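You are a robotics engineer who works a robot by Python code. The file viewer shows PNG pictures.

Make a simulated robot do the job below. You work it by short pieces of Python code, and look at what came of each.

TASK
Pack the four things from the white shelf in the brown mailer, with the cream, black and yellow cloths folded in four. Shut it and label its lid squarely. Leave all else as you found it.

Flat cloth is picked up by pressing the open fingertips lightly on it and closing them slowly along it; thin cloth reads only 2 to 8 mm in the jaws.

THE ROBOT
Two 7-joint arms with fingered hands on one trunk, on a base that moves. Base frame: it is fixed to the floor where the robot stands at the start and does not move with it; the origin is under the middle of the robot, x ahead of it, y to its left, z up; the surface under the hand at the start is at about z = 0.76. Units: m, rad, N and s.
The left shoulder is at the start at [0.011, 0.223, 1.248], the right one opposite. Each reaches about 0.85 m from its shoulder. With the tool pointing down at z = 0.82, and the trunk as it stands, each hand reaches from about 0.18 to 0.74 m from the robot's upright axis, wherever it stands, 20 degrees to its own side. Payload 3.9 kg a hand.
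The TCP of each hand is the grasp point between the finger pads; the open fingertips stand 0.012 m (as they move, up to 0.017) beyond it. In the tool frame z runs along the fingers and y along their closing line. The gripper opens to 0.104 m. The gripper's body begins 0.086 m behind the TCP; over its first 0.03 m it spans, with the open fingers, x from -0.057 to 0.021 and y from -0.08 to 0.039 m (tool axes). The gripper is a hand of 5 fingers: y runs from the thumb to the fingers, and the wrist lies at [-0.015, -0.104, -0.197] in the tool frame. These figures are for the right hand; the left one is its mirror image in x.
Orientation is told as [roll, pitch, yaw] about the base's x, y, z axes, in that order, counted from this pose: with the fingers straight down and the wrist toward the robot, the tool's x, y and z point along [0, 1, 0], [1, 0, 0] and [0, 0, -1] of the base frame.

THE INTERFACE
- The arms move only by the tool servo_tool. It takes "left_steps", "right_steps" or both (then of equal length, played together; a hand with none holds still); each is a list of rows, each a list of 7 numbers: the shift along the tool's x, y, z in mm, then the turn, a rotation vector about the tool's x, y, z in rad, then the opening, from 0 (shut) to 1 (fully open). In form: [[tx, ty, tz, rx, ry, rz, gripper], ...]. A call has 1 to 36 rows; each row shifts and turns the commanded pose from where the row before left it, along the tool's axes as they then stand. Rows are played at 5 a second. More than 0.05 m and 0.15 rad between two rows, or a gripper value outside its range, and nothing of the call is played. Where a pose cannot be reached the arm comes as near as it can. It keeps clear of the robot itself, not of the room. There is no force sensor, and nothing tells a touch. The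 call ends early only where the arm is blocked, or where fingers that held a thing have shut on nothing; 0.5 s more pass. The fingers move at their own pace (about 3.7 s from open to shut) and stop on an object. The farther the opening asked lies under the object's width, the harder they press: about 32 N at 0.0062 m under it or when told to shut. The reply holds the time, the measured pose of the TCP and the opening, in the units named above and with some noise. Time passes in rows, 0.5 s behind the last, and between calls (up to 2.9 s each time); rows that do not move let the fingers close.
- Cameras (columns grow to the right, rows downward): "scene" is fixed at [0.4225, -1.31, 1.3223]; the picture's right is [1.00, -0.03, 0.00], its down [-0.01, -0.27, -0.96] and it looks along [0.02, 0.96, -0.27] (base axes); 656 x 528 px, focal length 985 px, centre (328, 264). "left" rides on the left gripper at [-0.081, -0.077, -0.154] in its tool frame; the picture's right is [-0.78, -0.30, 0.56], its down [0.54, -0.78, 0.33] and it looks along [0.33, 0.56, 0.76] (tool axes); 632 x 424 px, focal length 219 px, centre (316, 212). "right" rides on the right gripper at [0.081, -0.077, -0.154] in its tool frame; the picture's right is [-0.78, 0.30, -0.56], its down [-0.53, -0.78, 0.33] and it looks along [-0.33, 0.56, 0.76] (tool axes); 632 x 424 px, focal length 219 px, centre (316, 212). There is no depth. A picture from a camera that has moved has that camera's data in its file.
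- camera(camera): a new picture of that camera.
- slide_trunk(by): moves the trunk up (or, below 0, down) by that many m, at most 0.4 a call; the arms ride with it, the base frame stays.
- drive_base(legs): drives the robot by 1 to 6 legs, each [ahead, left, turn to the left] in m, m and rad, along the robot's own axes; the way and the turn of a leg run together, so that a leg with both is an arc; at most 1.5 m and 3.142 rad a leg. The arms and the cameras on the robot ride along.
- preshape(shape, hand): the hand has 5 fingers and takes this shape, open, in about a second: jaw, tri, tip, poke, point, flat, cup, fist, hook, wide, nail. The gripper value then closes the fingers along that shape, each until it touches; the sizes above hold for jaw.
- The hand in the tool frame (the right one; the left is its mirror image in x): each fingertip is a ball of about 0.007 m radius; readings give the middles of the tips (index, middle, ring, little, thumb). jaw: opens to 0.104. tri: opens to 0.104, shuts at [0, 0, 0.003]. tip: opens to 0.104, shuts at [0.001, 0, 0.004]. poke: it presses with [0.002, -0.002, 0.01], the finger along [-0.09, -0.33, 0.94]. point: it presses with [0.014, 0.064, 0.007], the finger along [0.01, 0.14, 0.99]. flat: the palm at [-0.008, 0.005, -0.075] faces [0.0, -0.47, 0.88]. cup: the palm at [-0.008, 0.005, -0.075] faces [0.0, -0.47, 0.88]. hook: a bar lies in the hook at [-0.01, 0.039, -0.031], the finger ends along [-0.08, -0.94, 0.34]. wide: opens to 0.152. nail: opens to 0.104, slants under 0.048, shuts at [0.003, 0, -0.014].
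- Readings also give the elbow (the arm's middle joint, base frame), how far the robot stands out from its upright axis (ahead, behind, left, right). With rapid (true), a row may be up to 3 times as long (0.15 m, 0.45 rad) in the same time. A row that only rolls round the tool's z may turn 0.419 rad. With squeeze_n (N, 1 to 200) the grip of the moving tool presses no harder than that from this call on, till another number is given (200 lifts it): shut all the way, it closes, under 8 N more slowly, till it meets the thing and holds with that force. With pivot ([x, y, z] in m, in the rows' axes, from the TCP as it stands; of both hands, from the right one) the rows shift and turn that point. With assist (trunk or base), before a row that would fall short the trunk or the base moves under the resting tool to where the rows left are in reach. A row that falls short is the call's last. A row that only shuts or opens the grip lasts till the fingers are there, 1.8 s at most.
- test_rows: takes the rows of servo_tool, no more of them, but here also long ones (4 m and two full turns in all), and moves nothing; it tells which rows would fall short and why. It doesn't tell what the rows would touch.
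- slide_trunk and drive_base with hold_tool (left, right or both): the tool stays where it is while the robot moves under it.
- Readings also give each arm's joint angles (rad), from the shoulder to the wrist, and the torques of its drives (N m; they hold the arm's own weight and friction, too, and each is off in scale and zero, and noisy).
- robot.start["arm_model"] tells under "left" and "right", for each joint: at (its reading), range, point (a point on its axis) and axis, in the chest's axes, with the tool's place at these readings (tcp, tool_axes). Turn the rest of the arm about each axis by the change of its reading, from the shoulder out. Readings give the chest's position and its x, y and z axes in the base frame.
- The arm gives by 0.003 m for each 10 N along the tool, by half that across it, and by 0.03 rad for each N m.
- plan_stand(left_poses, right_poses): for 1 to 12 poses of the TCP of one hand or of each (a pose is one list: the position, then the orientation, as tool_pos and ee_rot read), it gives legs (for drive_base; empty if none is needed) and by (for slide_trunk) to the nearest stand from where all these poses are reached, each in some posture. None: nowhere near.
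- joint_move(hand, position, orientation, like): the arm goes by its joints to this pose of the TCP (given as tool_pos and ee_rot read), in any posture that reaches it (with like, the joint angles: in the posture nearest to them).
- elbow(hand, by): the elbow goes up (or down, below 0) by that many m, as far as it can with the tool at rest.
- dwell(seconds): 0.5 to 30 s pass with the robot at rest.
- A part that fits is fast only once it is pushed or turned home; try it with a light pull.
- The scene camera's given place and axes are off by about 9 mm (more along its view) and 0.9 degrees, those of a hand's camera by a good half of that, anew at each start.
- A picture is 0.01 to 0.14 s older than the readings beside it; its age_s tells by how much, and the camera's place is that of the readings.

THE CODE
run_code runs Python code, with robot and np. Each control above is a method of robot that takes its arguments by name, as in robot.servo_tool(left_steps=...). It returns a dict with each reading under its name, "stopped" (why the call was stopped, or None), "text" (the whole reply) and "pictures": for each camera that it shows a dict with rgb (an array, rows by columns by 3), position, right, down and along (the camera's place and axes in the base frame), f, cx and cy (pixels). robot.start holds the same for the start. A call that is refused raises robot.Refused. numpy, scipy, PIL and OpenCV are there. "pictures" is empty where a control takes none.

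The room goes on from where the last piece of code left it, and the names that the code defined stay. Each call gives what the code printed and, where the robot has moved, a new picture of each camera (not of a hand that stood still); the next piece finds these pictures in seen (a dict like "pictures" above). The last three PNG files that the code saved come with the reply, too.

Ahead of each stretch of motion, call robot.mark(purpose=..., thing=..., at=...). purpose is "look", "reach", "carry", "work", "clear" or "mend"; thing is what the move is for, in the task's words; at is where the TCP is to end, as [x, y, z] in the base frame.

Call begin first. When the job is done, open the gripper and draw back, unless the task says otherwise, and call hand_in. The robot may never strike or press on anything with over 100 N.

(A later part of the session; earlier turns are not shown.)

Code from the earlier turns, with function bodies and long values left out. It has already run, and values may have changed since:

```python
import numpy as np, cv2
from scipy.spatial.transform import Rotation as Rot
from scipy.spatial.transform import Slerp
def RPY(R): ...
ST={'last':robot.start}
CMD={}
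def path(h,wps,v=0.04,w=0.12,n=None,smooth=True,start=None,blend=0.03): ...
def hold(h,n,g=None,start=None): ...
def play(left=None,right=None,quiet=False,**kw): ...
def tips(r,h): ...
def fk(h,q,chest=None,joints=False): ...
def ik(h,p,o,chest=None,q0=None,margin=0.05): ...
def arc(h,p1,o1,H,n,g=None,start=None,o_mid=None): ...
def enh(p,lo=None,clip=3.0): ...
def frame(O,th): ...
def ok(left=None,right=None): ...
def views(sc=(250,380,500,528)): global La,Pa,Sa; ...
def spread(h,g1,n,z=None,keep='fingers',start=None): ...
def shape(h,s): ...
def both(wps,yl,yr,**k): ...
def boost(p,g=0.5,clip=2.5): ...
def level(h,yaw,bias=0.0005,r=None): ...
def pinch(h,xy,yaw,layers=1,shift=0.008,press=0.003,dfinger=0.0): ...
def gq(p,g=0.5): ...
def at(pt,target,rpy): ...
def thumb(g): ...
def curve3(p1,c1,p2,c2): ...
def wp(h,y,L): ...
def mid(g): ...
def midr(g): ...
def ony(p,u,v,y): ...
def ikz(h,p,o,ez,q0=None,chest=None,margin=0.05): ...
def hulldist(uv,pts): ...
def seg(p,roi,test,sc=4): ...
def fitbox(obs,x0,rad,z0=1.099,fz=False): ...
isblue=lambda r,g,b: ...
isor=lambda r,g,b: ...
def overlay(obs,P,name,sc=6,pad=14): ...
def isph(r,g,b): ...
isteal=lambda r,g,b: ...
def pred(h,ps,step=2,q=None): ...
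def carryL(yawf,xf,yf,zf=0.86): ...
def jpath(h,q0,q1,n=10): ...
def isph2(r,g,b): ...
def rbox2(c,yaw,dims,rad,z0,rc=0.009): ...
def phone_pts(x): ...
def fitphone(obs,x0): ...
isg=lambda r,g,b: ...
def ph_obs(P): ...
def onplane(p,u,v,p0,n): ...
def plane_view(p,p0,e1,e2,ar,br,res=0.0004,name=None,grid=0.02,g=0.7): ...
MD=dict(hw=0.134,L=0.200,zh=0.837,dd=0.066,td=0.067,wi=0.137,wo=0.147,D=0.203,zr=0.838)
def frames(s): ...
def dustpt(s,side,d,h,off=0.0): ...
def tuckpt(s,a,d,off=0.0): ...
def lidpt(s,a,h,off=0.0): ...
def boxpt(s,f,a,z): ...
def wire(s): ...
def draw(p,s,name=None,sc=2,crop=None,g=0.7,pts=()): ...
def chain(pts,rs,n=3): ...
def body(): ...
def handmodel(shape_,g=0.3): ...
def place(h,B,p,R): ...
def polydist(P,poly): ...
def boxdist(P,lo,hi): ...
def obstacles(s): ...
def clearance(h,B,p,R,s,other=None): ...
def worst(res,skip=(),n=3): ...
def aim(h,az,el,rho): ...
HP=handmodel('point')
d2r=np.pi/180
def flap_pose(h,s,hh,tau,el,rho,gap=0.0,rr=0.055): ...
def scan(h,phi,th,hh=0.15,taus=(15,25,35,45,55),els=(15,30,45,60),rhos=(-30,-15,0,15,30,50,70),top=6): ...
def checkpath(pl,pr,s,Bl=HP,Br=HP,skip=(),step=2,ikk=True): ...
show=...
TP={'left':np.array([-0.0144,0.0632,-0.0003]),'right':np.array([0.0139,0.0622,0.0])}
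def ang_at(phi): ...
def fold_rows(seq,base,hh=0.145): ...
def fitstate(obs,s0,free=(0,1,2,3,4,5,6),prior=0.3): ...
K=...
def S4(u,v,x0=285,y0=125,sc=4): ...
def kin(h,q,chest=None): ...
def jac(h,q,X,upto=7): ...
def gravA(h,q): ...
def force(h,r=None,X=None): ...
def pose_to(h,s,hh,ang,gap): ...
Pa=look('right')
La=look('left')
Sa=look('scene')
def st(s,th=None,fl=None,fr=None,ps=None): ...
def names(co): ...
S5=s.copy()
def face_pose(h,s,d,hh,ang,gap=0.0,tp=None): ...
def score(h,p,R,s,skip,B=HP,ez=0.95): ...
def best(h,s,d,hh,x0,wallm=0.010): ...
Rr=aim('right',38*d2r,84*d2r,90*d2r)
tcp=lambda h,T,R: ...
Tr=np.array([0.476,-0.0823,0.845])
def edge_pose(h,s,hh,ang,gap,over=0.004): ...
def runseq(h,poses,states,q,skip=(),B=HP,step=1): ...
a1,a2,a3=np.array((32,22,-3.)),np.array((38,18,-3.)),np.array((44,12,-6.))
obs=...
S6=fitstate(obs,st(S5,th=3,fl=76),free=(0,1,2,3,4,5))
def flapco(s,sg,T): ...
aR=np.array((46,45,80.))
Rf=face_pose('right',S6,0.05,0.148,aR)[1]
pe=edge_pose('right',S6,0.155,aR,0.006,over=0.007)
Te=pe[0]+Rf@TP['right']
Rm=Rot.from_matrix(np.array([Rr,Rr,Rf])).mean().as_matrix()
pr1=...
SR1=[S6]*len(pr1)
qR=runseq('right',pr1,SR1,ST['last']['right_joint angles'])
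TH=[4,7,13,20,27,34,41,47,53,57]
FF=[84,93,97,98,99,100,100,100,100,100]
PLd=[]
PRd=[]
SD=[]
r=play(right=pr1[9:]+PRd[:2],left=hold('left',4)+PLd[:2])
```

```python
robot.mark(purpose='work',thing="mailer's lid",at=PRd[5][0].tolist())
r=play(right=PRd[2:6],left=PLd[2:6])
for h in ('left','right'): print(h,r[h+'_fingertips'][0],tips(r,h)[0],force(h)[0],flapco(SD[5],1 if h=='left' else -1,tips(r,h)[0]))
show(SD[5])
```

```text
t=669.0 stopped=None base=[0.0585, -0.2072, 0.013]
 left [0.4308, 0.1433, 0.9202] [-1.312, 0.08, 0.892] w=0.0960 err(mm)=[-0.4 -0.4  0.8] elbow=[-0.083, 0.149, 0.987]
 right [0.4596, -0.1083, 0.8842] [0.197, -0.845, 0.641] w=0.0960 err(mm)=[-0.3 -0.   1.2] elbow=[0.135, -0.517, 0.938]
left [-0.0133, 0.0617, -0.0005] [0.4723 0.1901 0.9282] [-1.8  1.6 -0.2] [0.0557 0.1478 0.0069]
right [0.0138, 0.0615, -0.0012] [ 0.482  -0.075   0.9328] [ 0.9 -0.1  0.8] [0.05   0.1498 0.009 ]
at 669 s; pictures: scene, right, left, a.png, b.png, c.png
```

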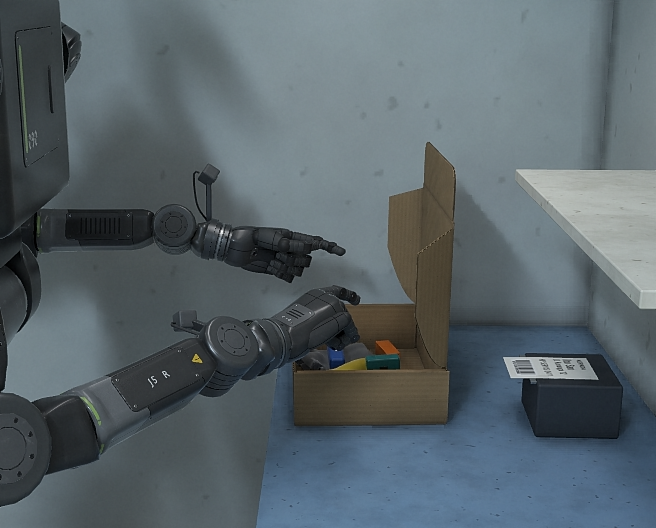

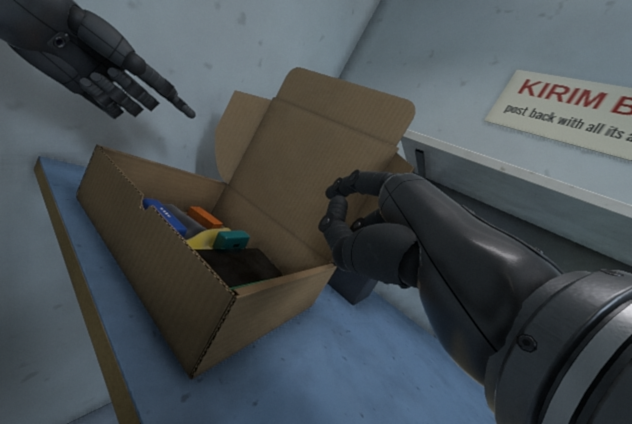

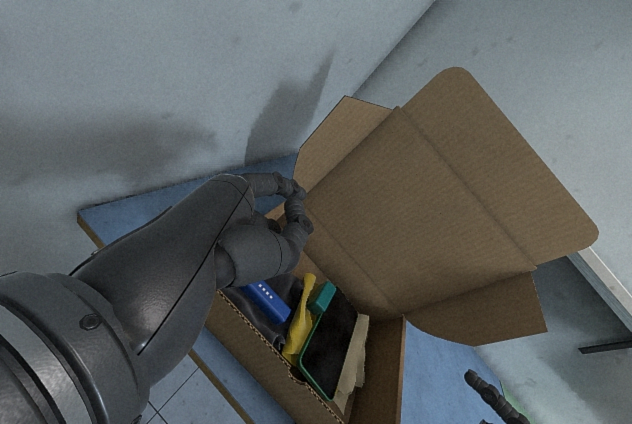

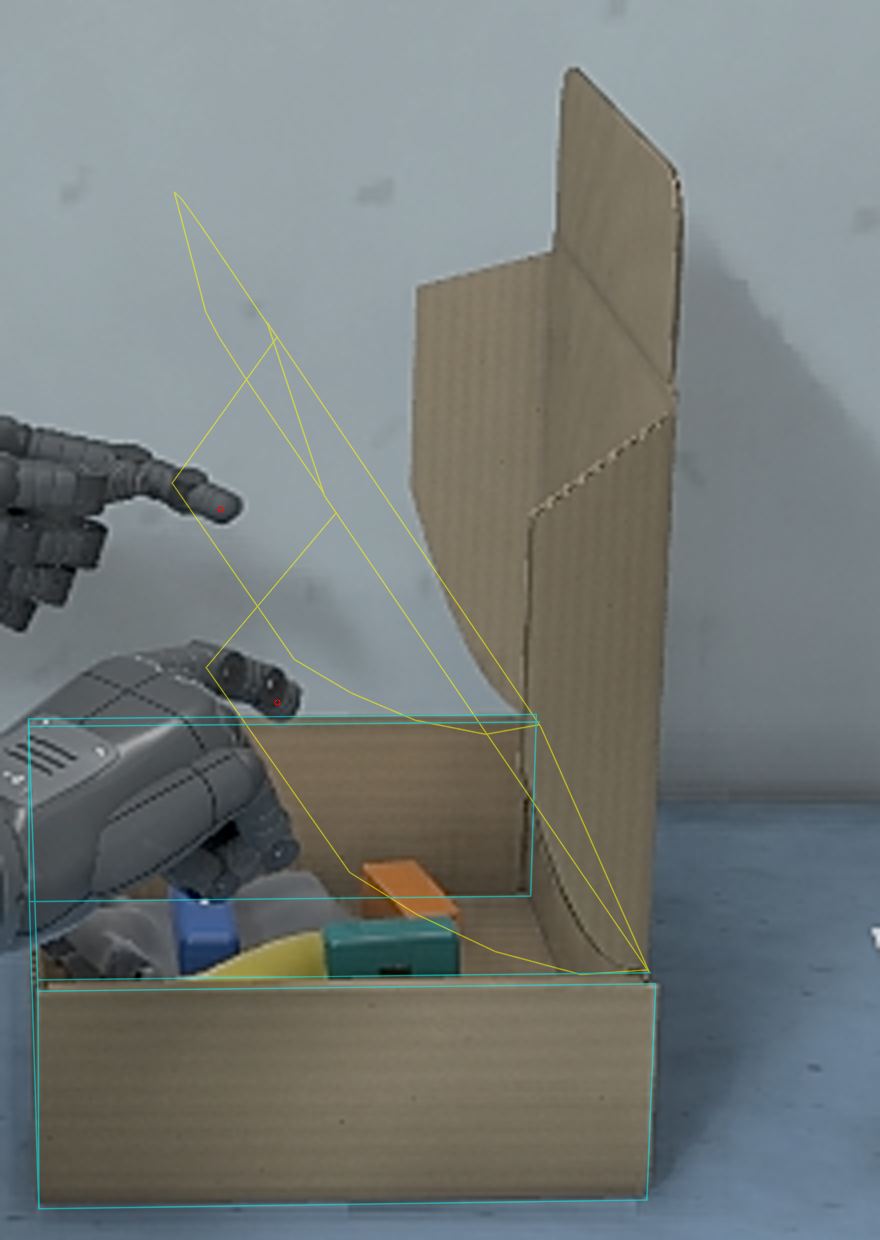

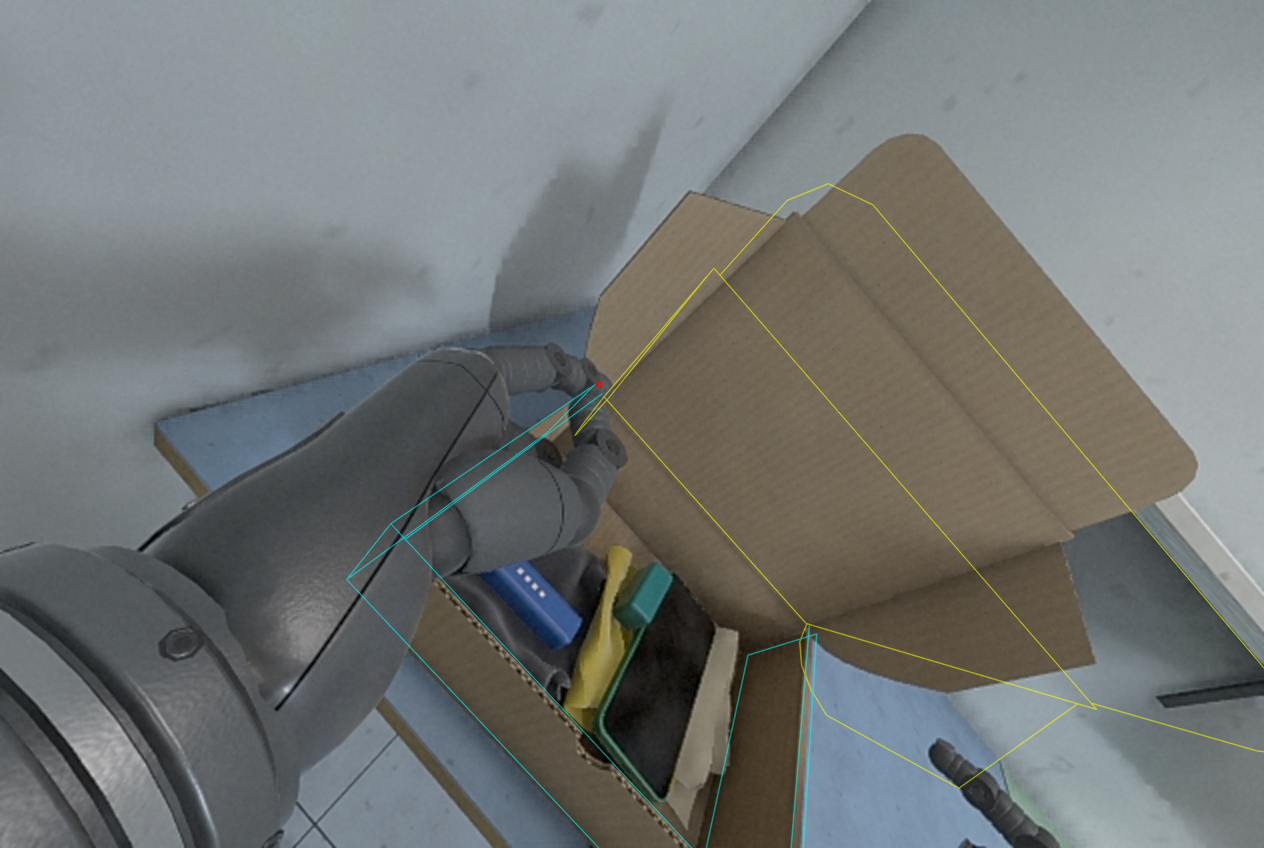

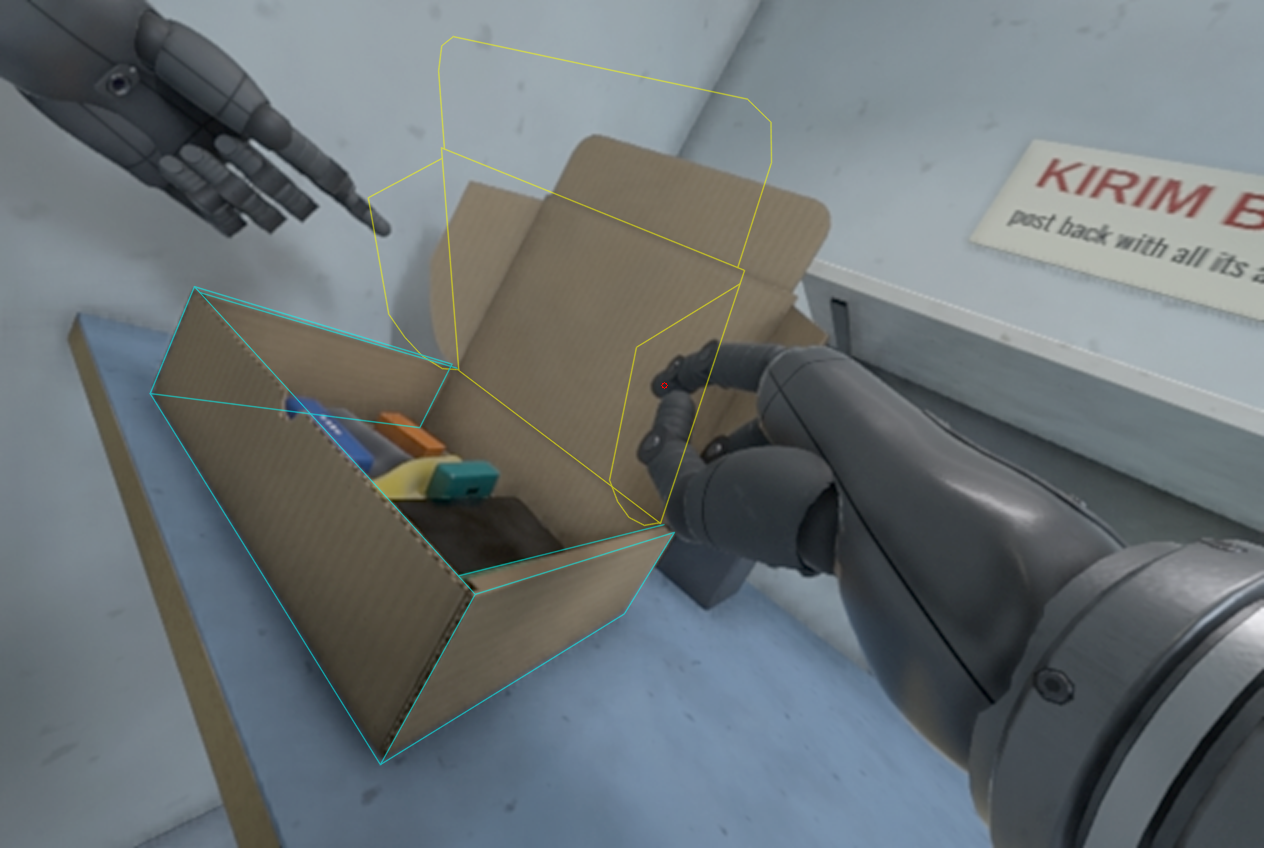

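```python
obs=[(Sa,K['dRo'],*S4(529,514)),(Sa,K['dRi'],*S4(675,412)),(Sa,K['cR'],*S4(675,388)),(Sa,K['cL'],*S4(556,238)),(Sa,K['dLo'],*S4(418,287)),(Sa,K['dLi'],*S4(554,250)),
     (La,K['cL'],794/2,212/2),(La,K['dLo'],691/2,191/2),(La,K['cR'],1073/2,539/2),(La,K['dRo'],1096/2,663/2),(Pa,K['dLo'],469/2,181/2)]
S7=fitstate(obs,st(S6,th=0,fl=52,fr=52),free=(3,4,5))
draw(Sa,S7,'a.png',4,(285,125,505,435)); draw(La,S7,'b.png')
r=ST['last']
for h in ('left','right'): print(h,r[h+'_joint angles'])
```

```text
state [0.6046 0.0622 0.0243] [ 0.1 46.7 51.   0. ] res [-0.5  0.1 -1.5 -0.3 -1.2  0.7 -0.3 -1.5 -0.1  0.2  0.2  0.8  4.2 -2.9  1.3 -1.7  4.  -4.8  3.3 -1.2  1.9 -3. ]
left [-0.576, 0.405, 0.328, 2.047, 0.97, -0.269, 0.998]
right [0.173, 0.314, -0.904, 1.765, -0.489, -0.171, 0.949]
at 669 s; pictures: a.png, b.png
```

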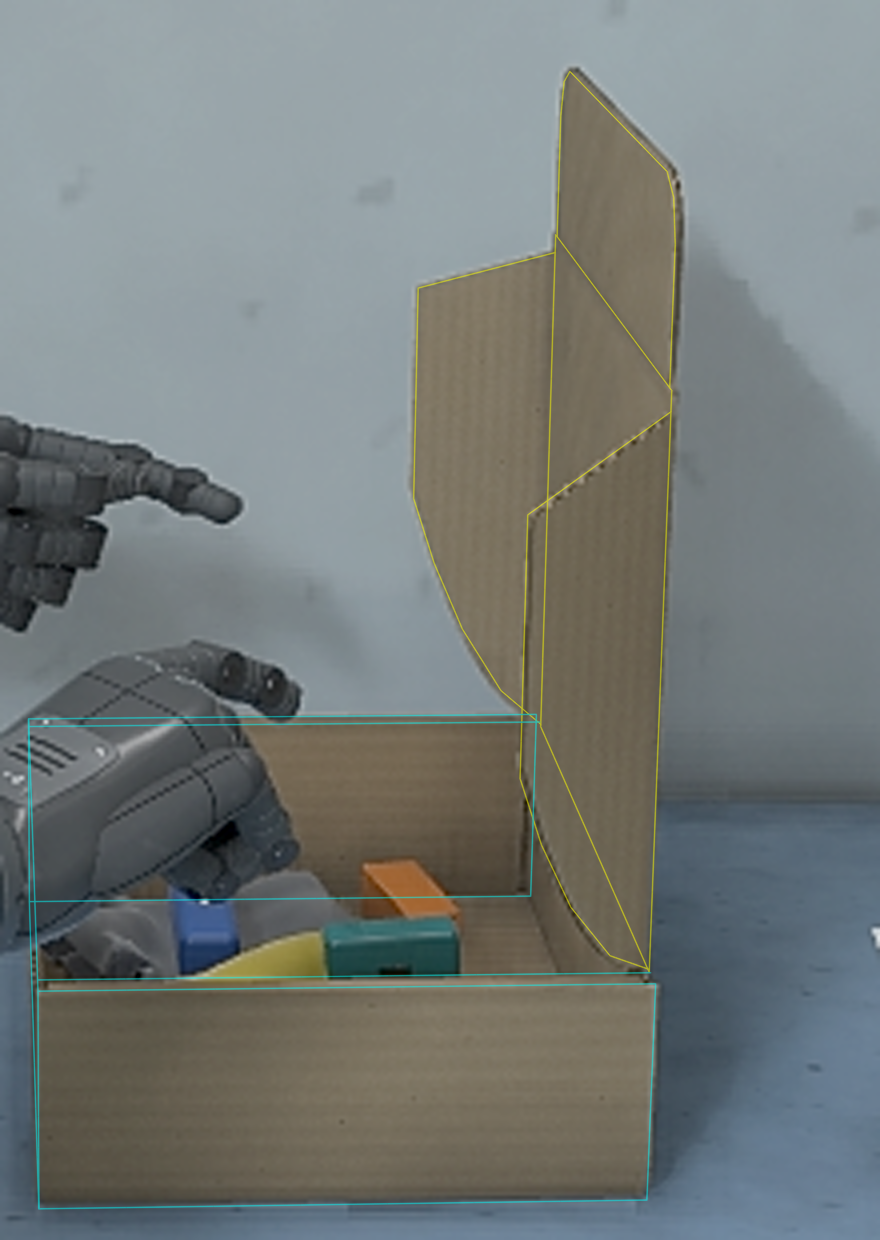

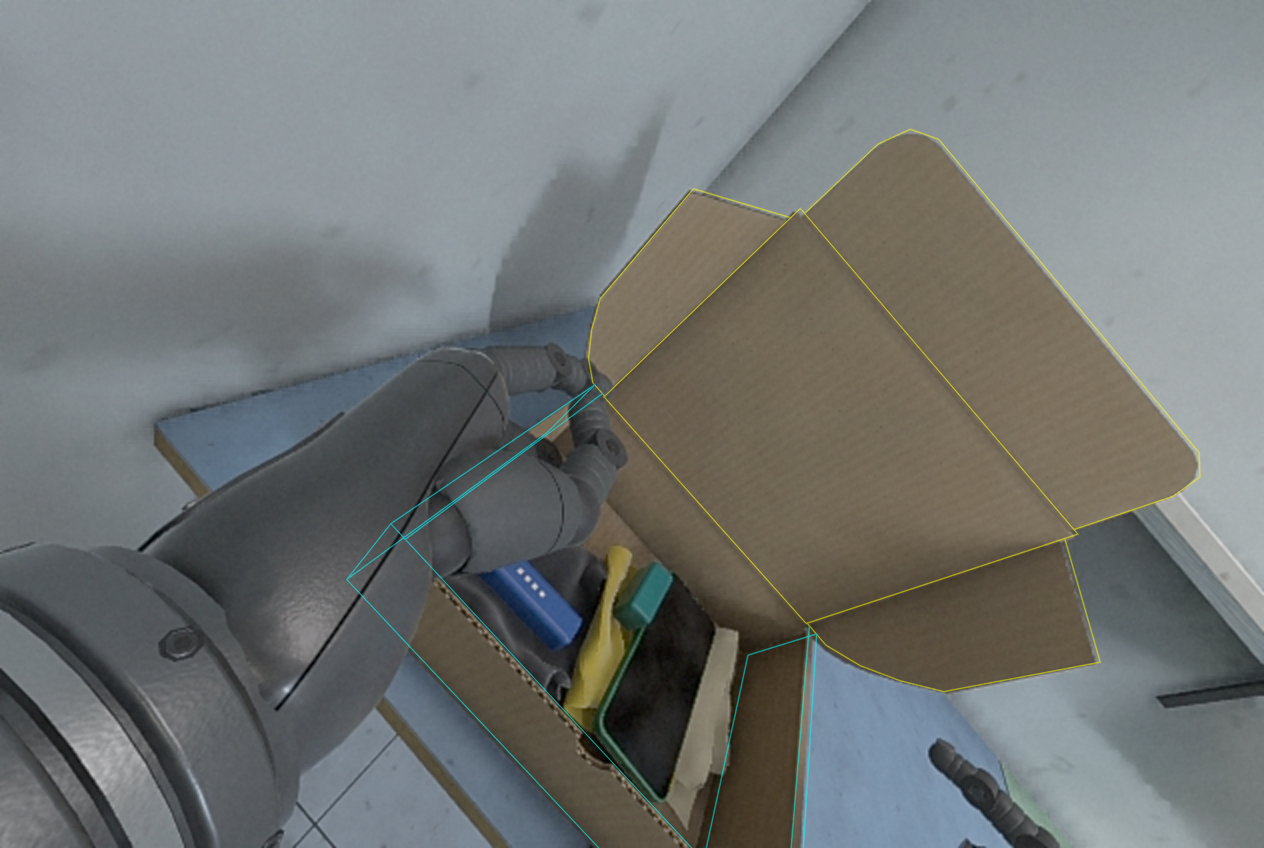

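```python
S7[3]=0.0; S7[4]=47*d2r; S7[5]=50.5*d2r
def thumbp(g): return np.array([0,-(0.008+0.052*g),0.003])
def indexp(g): return np.array([0.006,0.007+0.052*g,0.004])
def vR(s,al,ga):
    O,X,Y,Z,up,w=frames(s); y=-w*np.cos(al*d2r)+Y*np.sin(al*d2r); z0=w*np.sin(al*d2r)+Y*np.cos(al*d2r)
    z=z0*np.cos(ga*d2r)-up*np.sin(ga*d2r); return np.stack([np.cross(y,z),y,z],1)
def vpose(s,d,hh,g,al,ga,gap=0.0):
    R=vR(s,al,ga); return dustpt(s,-1,d,hh,0.0105+gap)-R@thumbp(g),R,g
def lidco(s,T):
    O,X,Y,Z,up,w=frames(s); v=T-O; return np.round([v@Y,v@up,-v@w],4)
for al,ga,g in [(15,30,0.5),(10,35,0.48)]:
    print(al,ga,g); qq=None
    for t,f in [(0,50),(0,70),(0,97),(20,99),(40,99),(56,99)]:
        s_=st(S7,th=t,fl=f,fr=f); p,R,_=vpose(s_,0.052,0.16,g,al,ga)
        if qq is None: qq,e,a,el=ikz('right',p,R,1.05)
        else: qq,e,a,el=ik('right',p,R,q0=qq)
        c=clearance('right',handmodel('jaw',g),p,R,s_)
        print(t,f,np.round(p,3),np.round(RPY(R),2),'idx',lidco(s_,p+R@indexp(g)),'ring',lidco(s_,p+R@[-0.0275,0.008+0.052*g,0]),worst(c,[('thumbtip','dR')],3),e,np.round(el,2),np.round(qq,2))
```

```text
15 30 0.5
0 50 [ 0.609 -0.107  0.998] [1.05 0.   0.29] idx [-0.1544  0.1647  0.0306] ring [-0.1737  0.1377  0.0368] thumb-dR 16 tip-dR 27 tip-lid 27 0.0 [ 0.32 -0.49  1.05] [ 0.87  0.25 -0.88  1.27  1.4  -0.71  0.55]
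0 70 [ 0.597 -0.093  0.998] [1.05 0.   0.29] idx [-0.1406  0.1647  0.0184] ring [-0.1598  0.1377  0.0246] tip-lid 10 tip-dR 10 thumb-dR 19 0.0 [ 0.32 -0.49  1.05] [ 0.86  0.24 -0.9   1.31  1.34 -0.69  0.63]
0 97 [ 0.588 -0.07   0.998] [1.05 0.   0.29] idx [-0.117   0.1647  0.0108] ring [-0.1363  0.1377  0.017 ] tip-lid 1 tip-dR 8 fingers-lid 11 0.0 [ 0.32 -0.48  1.04] [ 0.86  0.2  -0.92  1.32  1.27 -0.67  0.7 ]
20 99 [ 0.534 -0.069  0.982] [ 0.95 -0.34  0.3 ] idx [-0.1152  0.1647  0.0107] ring [-0.1344  0.1377  0.0169] tip-lid 1 tip-dR 9 fingers-lid 10 0.0 [ 0.26 -0.5   0.99] [ 0.62  0.26 -0.9   1.6   0.92 -0.48  0.64]
40 99 [ 0.489 -0.071  0.948] [ 0.83 -0.67  0.36] idx [-0.1152  0.1647  0.0107] ring [-0.1344  0.1377  0.0169] tip-lid 1 tip-dR 9 fingers-lid 10 0.0 [ 0.22 -0.52  0.97] [ 0.45  0.32 -0.98  1.67  0.73 -0.14  0.44]
56 99 [ 0.463 -0.071  0.911] [ 0.68 -0.93  0.47] idx [-0.1152  0.1647  0.0107] ring [-0.1344  0.1377  0.0169] tip-lid 1 tip-dR 9 fingers-lid 10 0.0 [ 0.2  -0.52  0.96] [ 0.4   0.34 -1.1   1.57  0.57  0.21  0.33]
10 35 0.48
0 50 [ 0.609 -0.11   0.999] [0.96 0.   0.2 ] idx [-0.16    0.1643  0.0301] ring [-0.182   0.1392  0.035 ] thumb-dR 14 tip-dR 30 tip-lid 30 0.0 [ 0.32 -0.5   1.05] [ 0.87  0.27 -0.91  1.38  1.12 -0.72  0.83]
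0 70 [ 0.596 -0.096  0.999] [0.96 0.   0.2 ] idx [-0.1462  0.1643  0.0179] ring [-0.1682  0.1392  0.0228] tip-lid 12 tip-dR 12 thumb-dR 17 0.0 [ 0.32 -0.5   1.04] [ 0.85  0.26 -0.91  1.42  1.05 -0.73  0.9 ]
0 97 [ 0.588 -0.073  0.999] [0.96 0.   0.2 ] idx [-0.1226  0.1643  0.0103] ring [-0.1446  0.1392  0.0152] tip-lid 0 tip-dR 4 fingers-lid 9 0.0 [ 0.32 -0.48  1.04] [ 0.85  0.21 -0.93  1.42  0.97 -0.73  0.96]
20 99 [ 0.534 -0.072  0.982] [ 0.9  -0.34  0.21] idx [-0.1208  0.1643  0.0102] ring [-0.1427  0.1392  0.0151] tip-lid 0 tip-dR 5 fingers-lid 9 0.0 [ 0.25 -0.49  0.98] [ 0.57  0.24 -0.87  1.69  0.55 -0.56  0.91]
40 99 [ 0.489 -0.074  0.948] [ 0.82 -0.69  0.25] idx [-0.1208  0.1643  0.0102] ring [-0.1427  0.1392  0.0151] tip-lid 0 tip-dR 5 fingers-lid 9 0.0 [ 0.18 -0.49  0.94] [ 0.31  0.24 -0.86  1.73  0.28 -0.22  0.71]
56 99 [ 0.463 -0.074  0.911] [ 0.71 -0.96  0.33] idx [-0.1208  0.1643  0.0102] ring [-0.1427  0.1392  0.0151] tip-lid 0 tip-dR 5 fingers-lid 9 0.0 [ 0.14 -0.49  0.93] [ 0.19  0.22 -0.87  1.6   0.13  0.17  0.54]
at 669 s; pictures: none, as the robot has not moved
```

```python
c=clearance('right',handmodel('jaw',1.0),CMD['right']['p'],CMD['right']['R'],S7); print('jaw here',worst(c,n=4))
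AL,GA,GV,HV=22,24,0.53,0.162
pv,Rv,_=vpose(S7,0.054,HV,GV,AL,GA,gap=0.006)
print(pv,np.round(RPY(Rv),2))
Rmid=Slerp([0,1],Rot.from_matrix(np.array([CMD['right']['R'],Rv])))(0.45).as_matrix()
prA=path('right',[([0.515,-0.165,0.955],Rmid,0.7),(pv+[-0.005,-0.04,0.0],Rv,GV),(pv,Rv,GV)],v=0.035,w=0.13,blend=0.02,start=dict(p=CMD['right']['p'],R=CMD['right']['R'],g=1.0))
qq=ST['last']['right_joint angles']
for i,(p,R,g) in enumerate(prA):
    qq,e,a,el=ik('right',p,R,q0=qq); c=clearance('right',handmodel('jaw',g),p,R,S7); print(i,np.round(p,3),round(g,2),worst(c,n=2),e,np.round(el,2),np.round(qq,2))
aL0=np.array((33,20,-3.))
pe=edge_pose('left',S7,0.163,aL0,0.005,over=0.009); Te=pe[0]+pe[1]@TP['left']; print(Te,flapco(S7,1,Te))
plA=path('left',[(tcp('left',Te+[-0.04,0.014,0.0],pe[1]),pe[1],1.0),(tcp('left',Te+[-0.02,0.012,0.0],pe[1]),pe[1],1.0),pe],n=len(prA),v=0.03,blend=0.01)
qL=runseq('left',plA,[S7]*len(plA),ST['last']['left_joint angles'])
```

```text
jaw here tip-dR 33 thumbtip-sideR2 34 fingers-dR 38 thumbtip-front 39
[ 0.6116 -0.108   1.0002] [1.15 0.   0.41]
0 [ 0.466 -0.114  0.891] 0.97 tip-dR 28 fingers-dR 32 0.0 [ 0.15 -0.53  0.95] [ 0.24  0.36 -0.94  1.78 -0.4  -0.2   0.99]
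1 [ 0.477 -0.126  0.905] 0.91 tip-dR 21 fingers-dR 24 0.0 [ 0.18 -0.55  0.97] [ 0.36  0.44 -1.02  1.81 -0.23 -0.25  1.06]
2 [ 0.49  -0.139  0.922] 0.84 tip-dR 18 fingers-dR 20 0.0 [ 0.22 -0.58  1.  ] [ 0.51  0.53 -1.1   1.82 -0.04 -0.27  1.14]
3 [ 0.503 -0.152  0.939] 0.77 tip-dR 18 fingers-dR 20 0.0 [ 0.25 -0.6   1.03] [ 0.67  0.6  -1.2   1.82  0.16 -0.25  1.21]
4 [ 0.517 -0.163  0.954] 0.7 tip-dR 18 fingers-dR 24 0.0 [ 0.28 -0.61  1.07] [ 0.85  0.65 -1.33  1.78  0.36 -0.19  1.28]
5 [ 0.534 -0.162  0.964] 0.67 tip-dR 17 fingers-dR 26 0.0 [ 0.31 -0.61  1.11] [ 1.05  0.65 -1.52  1.7   0.53 -0.1   1.37]
6 [ 0.551 -0.158  0.973] 0.63 tip-dR 24 fingers-dR 35 0.0 [ 0.34 -0.6   1.16] [ 1.26  0.6  -1.75  1.59  0.65  0.04  1.53]
7 [ 0.569 -0.155  0.982] 0.6 tip-dR 33 fingers-dR 46 0.0 [ 0.36 -0.57  1.2 ] [ 1.43  0.52 -1.96  1.47  0.69  0.21  1.76]
8 [ 0.587 -0.152  0.99 ] 0.57 thumbtip-dR 39 tip-dR 42 0.0 [ 0.37 -0.55  1.22] [ 1.53  0.42 -2.12  1.33  0.7   0.37  2.  ]
9 [ 0.603 -0.145  0.998] 0.53 thumbtip-dR 33 palm-shelf 34 0.0 [ 0.38 -0.52  1.23] [ 1.57  0.33 -2.23  1.17  0.69  0.53  2.22]
10 [ 0.61  -0.123  1.   ] 0.53 thumbtip-dR 16 palm-shelf 30 0.0 [ 0.39 -0.5   1.23] [ 1.56  0.26 -2.23  1.1   0.69  0.54  2.27]
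11 [ 0.612 -0.108  1.   ] 0.53 thumbtip-dR 6 thumb-dR 24 0.0 [ 0.39 -0.48  1.23] [ 1.55  0.22 -2.23  1.07  0.7   0.53  2.28]
[0.5757 0.2461 0.9931] [0.0524 0.1561 0.0203]
0 [0.478 0.196 0.932] curled-sideL2 46 curled-front 46 curled-sideL 46  [-0.08  0.15  0.98] [-0.56  0.39  0.34  2.04  0.95 -0.29  1.01]
1 [0.485 0.203 0.939] curled-sideL2 54 curled-front 55 curled-sideL 55  [-0.07  0.14  0.98] [-0.52  0.37  0.37  2.05  0.91 -0.35  1.03]
2 [0.493 0.212 0.948] tip-dL 58 curled-sideL2 64 curled-sideL 65  [-0.06  0.13  0.97] [-0.48  0.35  0.4   2.06  0.86 -0.42  1.07]
3 [0.501 0.221 0.956] tip-dL 47 index-dL 62 palm-wall 71  [-0.05  0.13  0.96] [-0.43  0.34  0.43  2.06  0.81 -0.48  1.1 ]
4 [0.509 0.23  0.965] tip-dL 37 index-dL 54 palm-wall 64  [-0.04  0.13  0.96] [-0.39  0.33  0.45  2.06  0.77 -0.53  1.13]
5 [0.517 0.239 0.973] tip-dL 28 index-dL 47 palm-wall 56  [-0.02  0.13  0.95] [-0.34  0.33  0.46  2.06  0.73 -0.59  1.15]
6 [0.525 0.248 0.982] tip-dL 20 index-dL 41 palm-wall 49  [-0.01  0.13  0.95] [-0.3   0.34  0.47  2.06  0.69 -0.63  1.18]
7 [0.533 0.256 0.99 ] tip-dL 16 index-dL 37 palm-wall 42  [0.   0.13 0.95] [-0.25  0.34  0.48  2.05  0.65 -0.68  1.2 ]
8 [0.545 0.259 0.993] tip-dL 11 index-dL 29 thumb-dL 36  [0.02 0.13 0.94] [-0.21  0.34  0.47  2.03  0.62 -0.7   1.21]
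9 [0.559 0.255 0.993] tip-dL 7 index-dL 17 thumb-dL 22  [0.03 0.13 0.94] [-0.16  0.34  0.44  2.    0.59 -0.71  1.22]
10 [0.57  0.25  0.993] tip-dL 5 index-dL 7 thumb-dL 12  [0.04 0.13 0.94] [-0.12  0.32  0.42  1.99  0.56 -0.72  1.22]
11 [0.576 0.246 0.993] tip-dL 4 index-dL 4 thumb-dL 8  [0.05 0.12 0.94] [-0.1   0.31  0.41  1.98  0.54 -0.73  1.22]
at 669 s; pictures: none, as the robot has not moved
```

```python
def jrows(h,qs,n,gs):
    qs=np.array(qs); d=np.r_[0,np.cumsum(np.linalg.norm(np.diff(qs,axis=0),axis=1))]; k=np.ones(n); k[0]=k[-1]=0.5
    out=[]
    for u in np.cumsum(k)/k.sum():
        q=np.array([np.interp(u*d[-1],d,qs[:,j]) for j in range(7)]); P_,R_,J_=fk(h,q,None,True); out.append((P_,R_,float(np.interp(u,np.linspace(0,1,len(gs)),gs))))
    return out
q0=np.array(ST['last']['right_joint angles'])
Rmid=aim('right',55*d2r,52*d2r,55*d2r)
q1,e,a,el=ikz('right',np.array([0.525,-0.17,0.955]),Rmid,1.01); print(np.round(q1,2),e,np.round(el,2))
q2,e,a,el=ikz('right',pv+[-0.005,-0.04,0.0],Rv,1.05,q0=[0.87,0.27,-0.9,1.3,1.4,-0.7,0.5]); print(np.round(q2,2),e,np.round(el,2))
prA=path('right',[([0.525,-0.17,0.955],Rmid,0.7),(pv+[-0.005,-0.04,0.0],Rv,GV),(pv,Rv,GV)],v=0.035,w=0.13,blend=0.02,start=dict(p=CMD['right']['p'],R=CMD['right']['R'],g=1.0))
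qq=q0
for i,(p,R,g) in enumerate(prA):
    qq,e,a,el=ik('right',p,R,q0=qq); c=clearance('right',handmodel('jaw',g),p,R,S7); print(i,np.round(p,3),round(g,2),worst(c,n=2),e,np.round(el,2),np.round(qq,2))
```

```text
[ 0.6   0.51 -1.09  1.96 -0.06 -0.77  1.27] 0.0 [ 0.24 -0.57  1.01]
[ 0.86  0.28 -0.79  1.14  1.75 -0.85  0.2 ] 0.0 [ 0.32 -0.51  1.05]
0 [ 0.468 -0.116  0.892] 0.96 tip-dR 28 fingers-dR 33 0.0 [ 0.14 -0.52  0.94] [ 0.21  0.34 -0.92  1.79 -0.43 -0.24  0.97]
1 [ 0.483 -0.13   0.909] 0.89 tip-dR 20 fingers-dR 25 0.0 [ 0.16 -0.54  0.95] [ 0.28  0.38 -0.94  1.86 -0.31 -0.39  0.99]
2 [ 0.501 -0.147  0.928] 0.81 tip-dR 17 fingers-dR 20 0.0 [ 0.19 -0.54  0.96] [ 0.35  0.41 -0.94  1.92 -0.17 -0.56  1.  ]
3 [ 0.519 -0.163  0.948] 0.73 tip-dR 22 fingers-dR 27 0.0 [ 0.21 -0.55  0.97] [ 0.43  0.42 -0.92  1.95 -0.04 -0.72  1.02]
4 [ 0.532 -0.168  0.959] 0.69 tip-dR 29 fingers-dR 34 0.0 [ 0.23 -0.56  0.99] [ 0.51  0.44 -0.91  1.93  0.15 -0.74  1.02]
5 [ 0.542 -0.165  0.965] 0.66 tip-dR 30 fingers-dR 37 0.0 [ 0.25 -0.56  1.01] [ 0.6   0.47 -0.93  1.86  0.36 -0.69  1.01]
6 [ 0.553 -0.162  0.971] 0.64 tip-dR 33 fingers-dR 41 0.0 [ 0.27 -0.57  1.03] [ 0.69  0.49 -0.97  1.78  0.59 -0.62  0.96]
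7 [ 0.564 -0.16   0.976] 0.62 tip-dR 37 fingers-dR 47 0.0 [ 0.28 -0.57  1.04] [ 0.77  0.5  -1.01  1.69  0.86 -0.56  0.86]
8 [ 0.574 -0.157  0.982] 0.6 tip-dR 41 thumbtip-dR 45 0.0 [ 0.29 -0.57  1.05] [ 0.82  0.48 -1.01  1.58  1.17 -0.55  0.67]
9 [ 0.585 -0.154  0.988] 0.58 thumbtip-dR 40 tip-dR 44 0.0 [ 0.3  -0.55  1.05] [ 0.83  0.43 -0.95  1.46  1.44 -0.62  0.46]
10 [ 0.595 -0.151  0.994] 0.55 thumbtip-dR 36 palm-shelf 41 0.0 [ 0.31 -0.53  1.05] [ 0.84  0.36 -0.88  1.32  1.62 -0.72  0.31]
11 [ 0.605 -0.144  0.999] 0.53 thumbtip-dR 32 palm-shelf 33 0.0 [ 0.32 -0.51  1.05] [ 0.86  0.29 -0.82  1.16  1.75 -0.83  0.21]
12 [ 0.61  -0.123  1.   ] 0.53 thumbtip-dR 16 palm-shelf 30 0.0 [ 0.33 -0.49  1.05] [ 0.89  0.23 -0.83  1.1   1.75 -0.82  0.21]
13 [ 0.612 -0.108  1.   ] 0.53 thumbtip-dR 6 thumb-dR 24 0.0 [ 0.33 -0.48  1.06] [ 0.9   0.19 -0.84  1.07  1.74 -0.81  0.21]
at 669 s; pictures: none, as the robot has not moved
```

```python
robot.mark(purpose='mend',thing="mailer's lid and dust flaps",at=pv.tolist())
r=shape('right','jaw')
plA=path('left',[(tcp('left',Te+[-0.04,0.016,0.0],pe[1]),pe[1],1.0),(tcp('left',Te+[-0.02,0.014,0.0],pe[1]),pe[1],1.0),pe],n=len(prA),v=0.03,blend=0.01)
assert ok(left=plA,right=prA)
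r=play(left=plA,right=prA,squeeze_n=10)
print(r['right_fingertips']); print(flapco(S7,-1,tips(r,'right')[4]),lidco(S7,tips(r,'right')[0]),flapco(S7,1,tips(r,'left')[0]))
show(S7)
```

```text
right jaw None 0.0968 [[0.0058, 0.0581, 0.0026], [-0.0104, 0.055, 0.0051], [-0.0283, 0.0494, 0.0018], [-0.0443, 0.0448, -0.013], [0.0011, -0.0557, 0.0034]]
t=674.1 stopped=None base=[0.0585, -0.2072, 0.013]
 left [0.5387, 0.1934, 0.9827] [-1.22, 0.054, 1.035] w=0.0960 err(mm)=[-0.5 -0.1  0.1] elbow=[0.05, 0.123, 0.937]
 right [0.6108, -0.109, 1.001] [1.15, 0.0, 0.412] w=0.0559 err(mm)=[-0.8 -1.   0.8] elbow=[0.342, -0.499, 1.077]
[[0.006, 0.0347, 0.0044], [-0.011, 0.0353, 0.0038], [-0.0265, 0.0355, 0.0002], [-0.0429, 0.037, -0.0114], [0.0002, -0.0358, 0.0031]]
[0.0555 0.1629 0.0167] [-0.1522  0.1677  0.0317] [0.0528 0.155  0.0183]
at 674 s; pictures: scene, right, left, a.png, b.png, c.png
```

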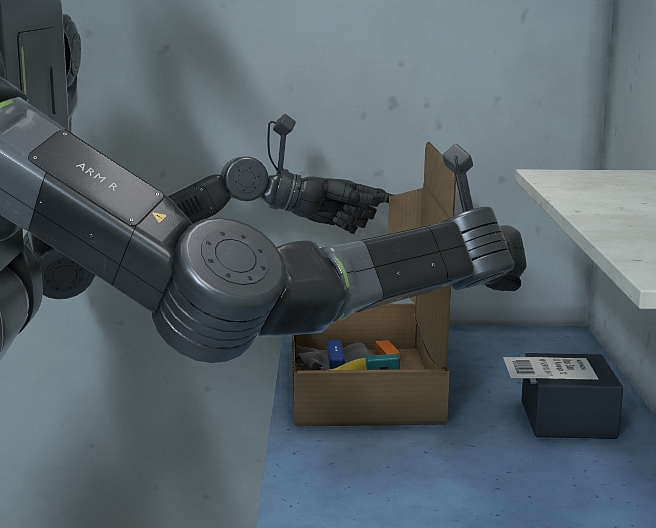

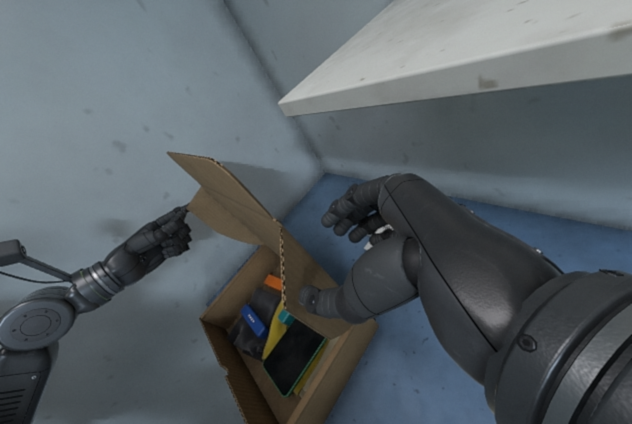

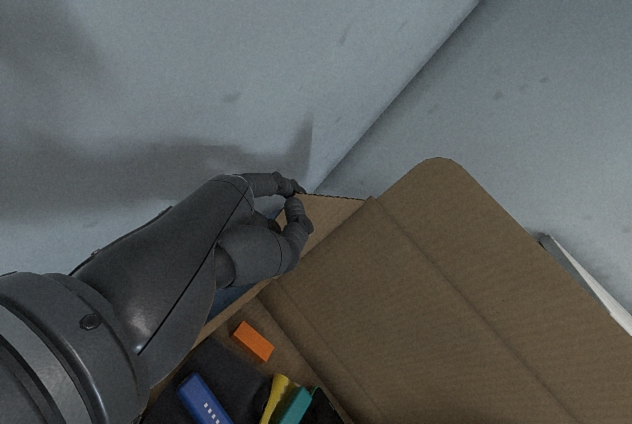

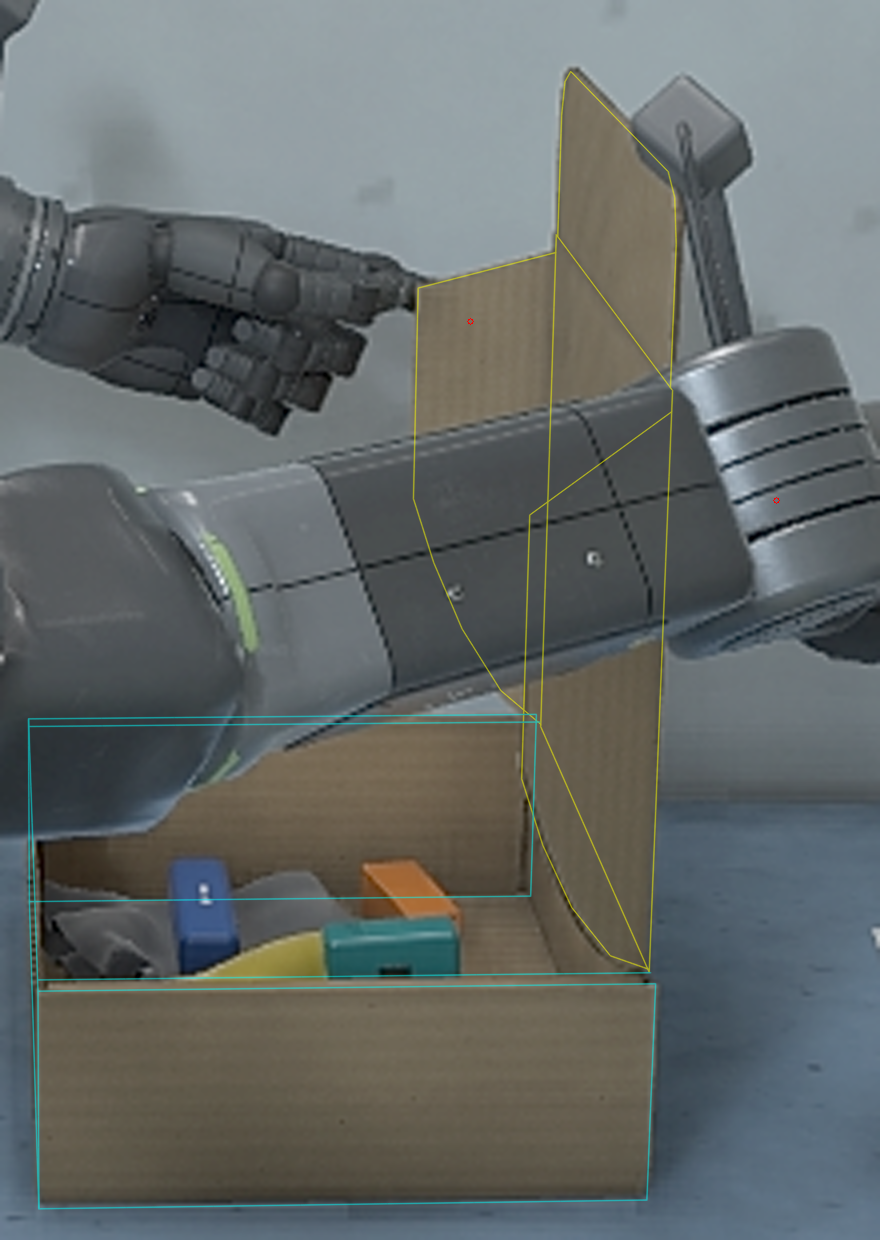

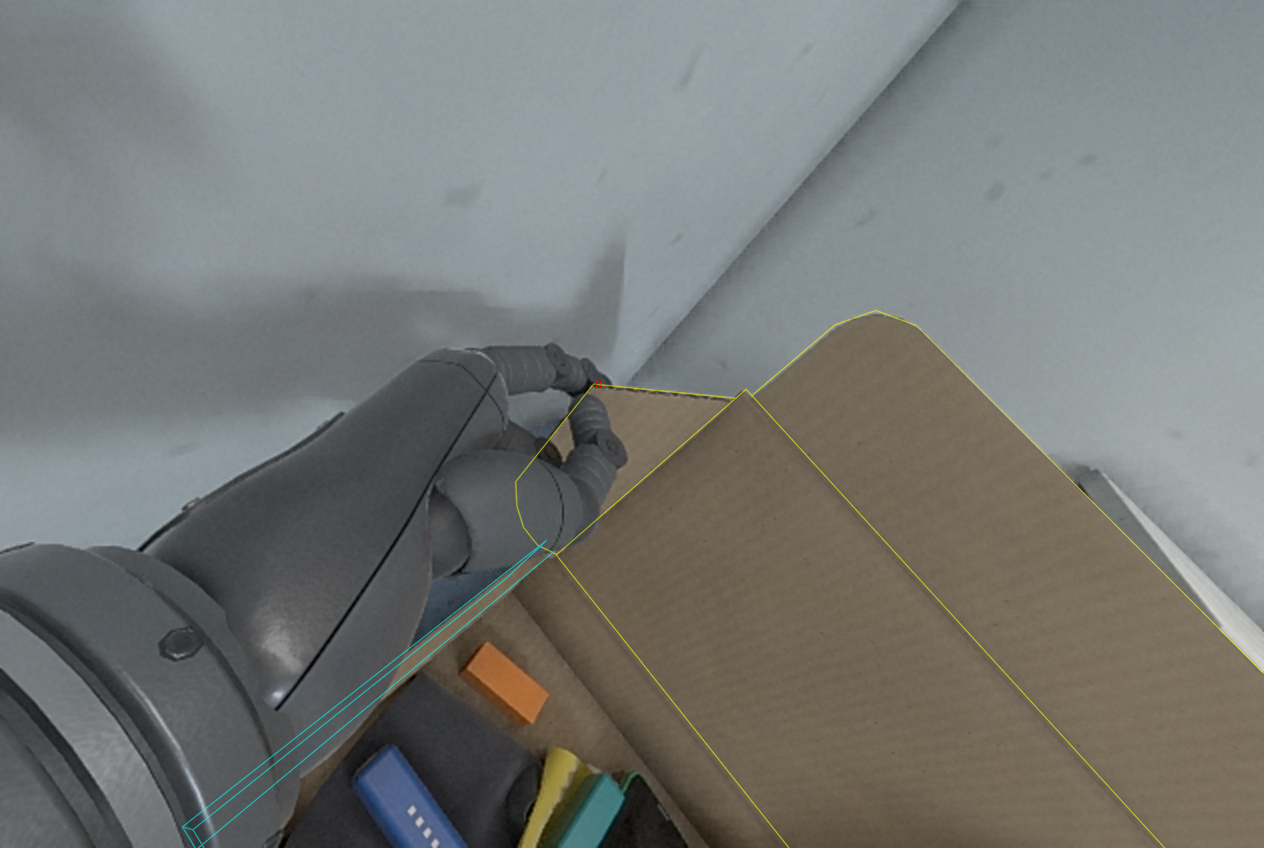

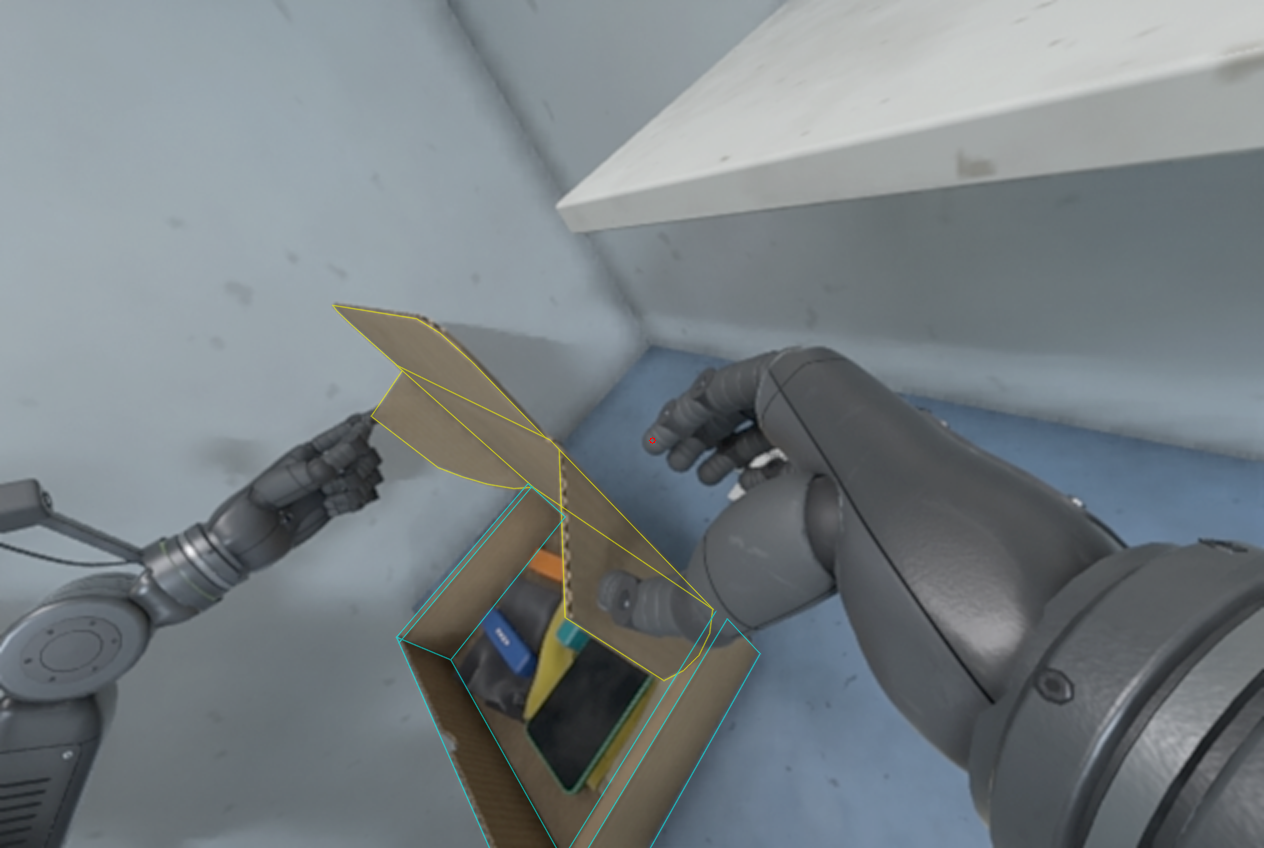

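```python
def both(t,f,dh=0.0,dR=0.055,gap=-0.002,lag=0.0):
    s_=st(S7,th=t,fl=f,fr=f); sl=st(S7,th=t-lag,fl=f,fr=f)
    ang=aL0+(a2-aL0)*np.clip((f-47)/48,0,1)+(a3-a2)*np.clip(t/55,0,1)
    return face_pose('left',sl,0.051,0.157-dh,ang,gap),vpose(s_,dR,HV-dh,GV,AL,GA,gap),s_
plan=[both(0.5,53,gap=0.001),both(1,62),both(1.5,72),both(2,82),both(2.5,91),both(5,97,0.002,lag=0.5),both(10,99,0.005,lag=1),both(15,100,0.007,lag=1),both(20,100,0.008,lag=1)]
for l_,r_,s_ in plan: print(np.round(s_[3:5]/d2r),lidco(s_,r_[0]+r_[1]@indexp(GV)),worst(clearance('left',HP,l_[0],l_[1],s_),[('tip','dL')],2))
robot.mark(purpose='work',thing="mailer's lid and dust flaps",at=plan[-1][1][0].tolist())
r=play(left=[x[0] for x in plan],right=[x[1] for x in plan])
s_=plan[-1][2]
print(r['right_fingertips']); print(flapco(s_,-1,tips(r,'right')[4]),lidco(s_,tips(r,'right')[0]),flapco(s_,1,tips(r,'left')[0]),force('right')[0],force('left')[0])
show(s_,sc=(240,125,460,435))
```

```text
[ 0. 53.] [-0.1469  0.1671  0.0268] index-dL -2 thumb-dL 16
[ 1. 62.] [-0.1379  0.1671  0.0192] index-dL -1 thumb-dL 16
[ 2. 72.] [-0.1297  0.1671  0.0141] index-dL 2 thumb-dL 15
[ 2. 82.] [-0.1207  0.1671  0.0105] index-dL 5 thumb-dL 14
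[ 2. 91.] [-0.1122  0.1671  0.0086] index-dL 8 thumb-dL 14
[ 5. 97.] [-0.1064  0.1651  0.0081] index-dL 10 thumb-dL 13
[10. 99.] [-0.1044  0.1621  0.0081] index-dL 10 thumb-dL 11
[ 15. 100.] [-0.1034  0.1601  0.0081] thumb-dL 9 index-dL 11
[ 20. 100.] [-0.1034  0.1591  0.0081] thumb-dL 8 index-dL 11
t=676.4 stopped=None base=[0.0585, -0.2072, 0.013]
 left [0.4607, 0.1446, 0.9526] [-1.295, 0.068, 0.918] w=0.0960 err(mm)=[-1.4  0.2  1.1] elbow=[-0.049, 0.122, 0.96]
 right [0.5324, -0.0634, 0.9769] [1.014, -0.325, 0.433] w=0.0561 err(mm)=[-1.8 -1.8  1.4] elbow=[0.309, -0.52, 1.041]
[[0.006, 0.0358, 0.0047], [-0.011, 0.0353, 0.0038], [-0.0265, 0.0355, 0.0002], [-0.0429, 0.037, -0.0114], [0.0018, -0.0355, 0.0026]]
[0.056  0.1577 0.0102] [-0.1041  0.1608  0.0078] [0.0512 0.1511 0.0076] [-1.2 -1.3  1.1] [-0.  -1.6 -1.1]
at 676 s; pictures: scene, right, left, a.png, b.png, c.png
```

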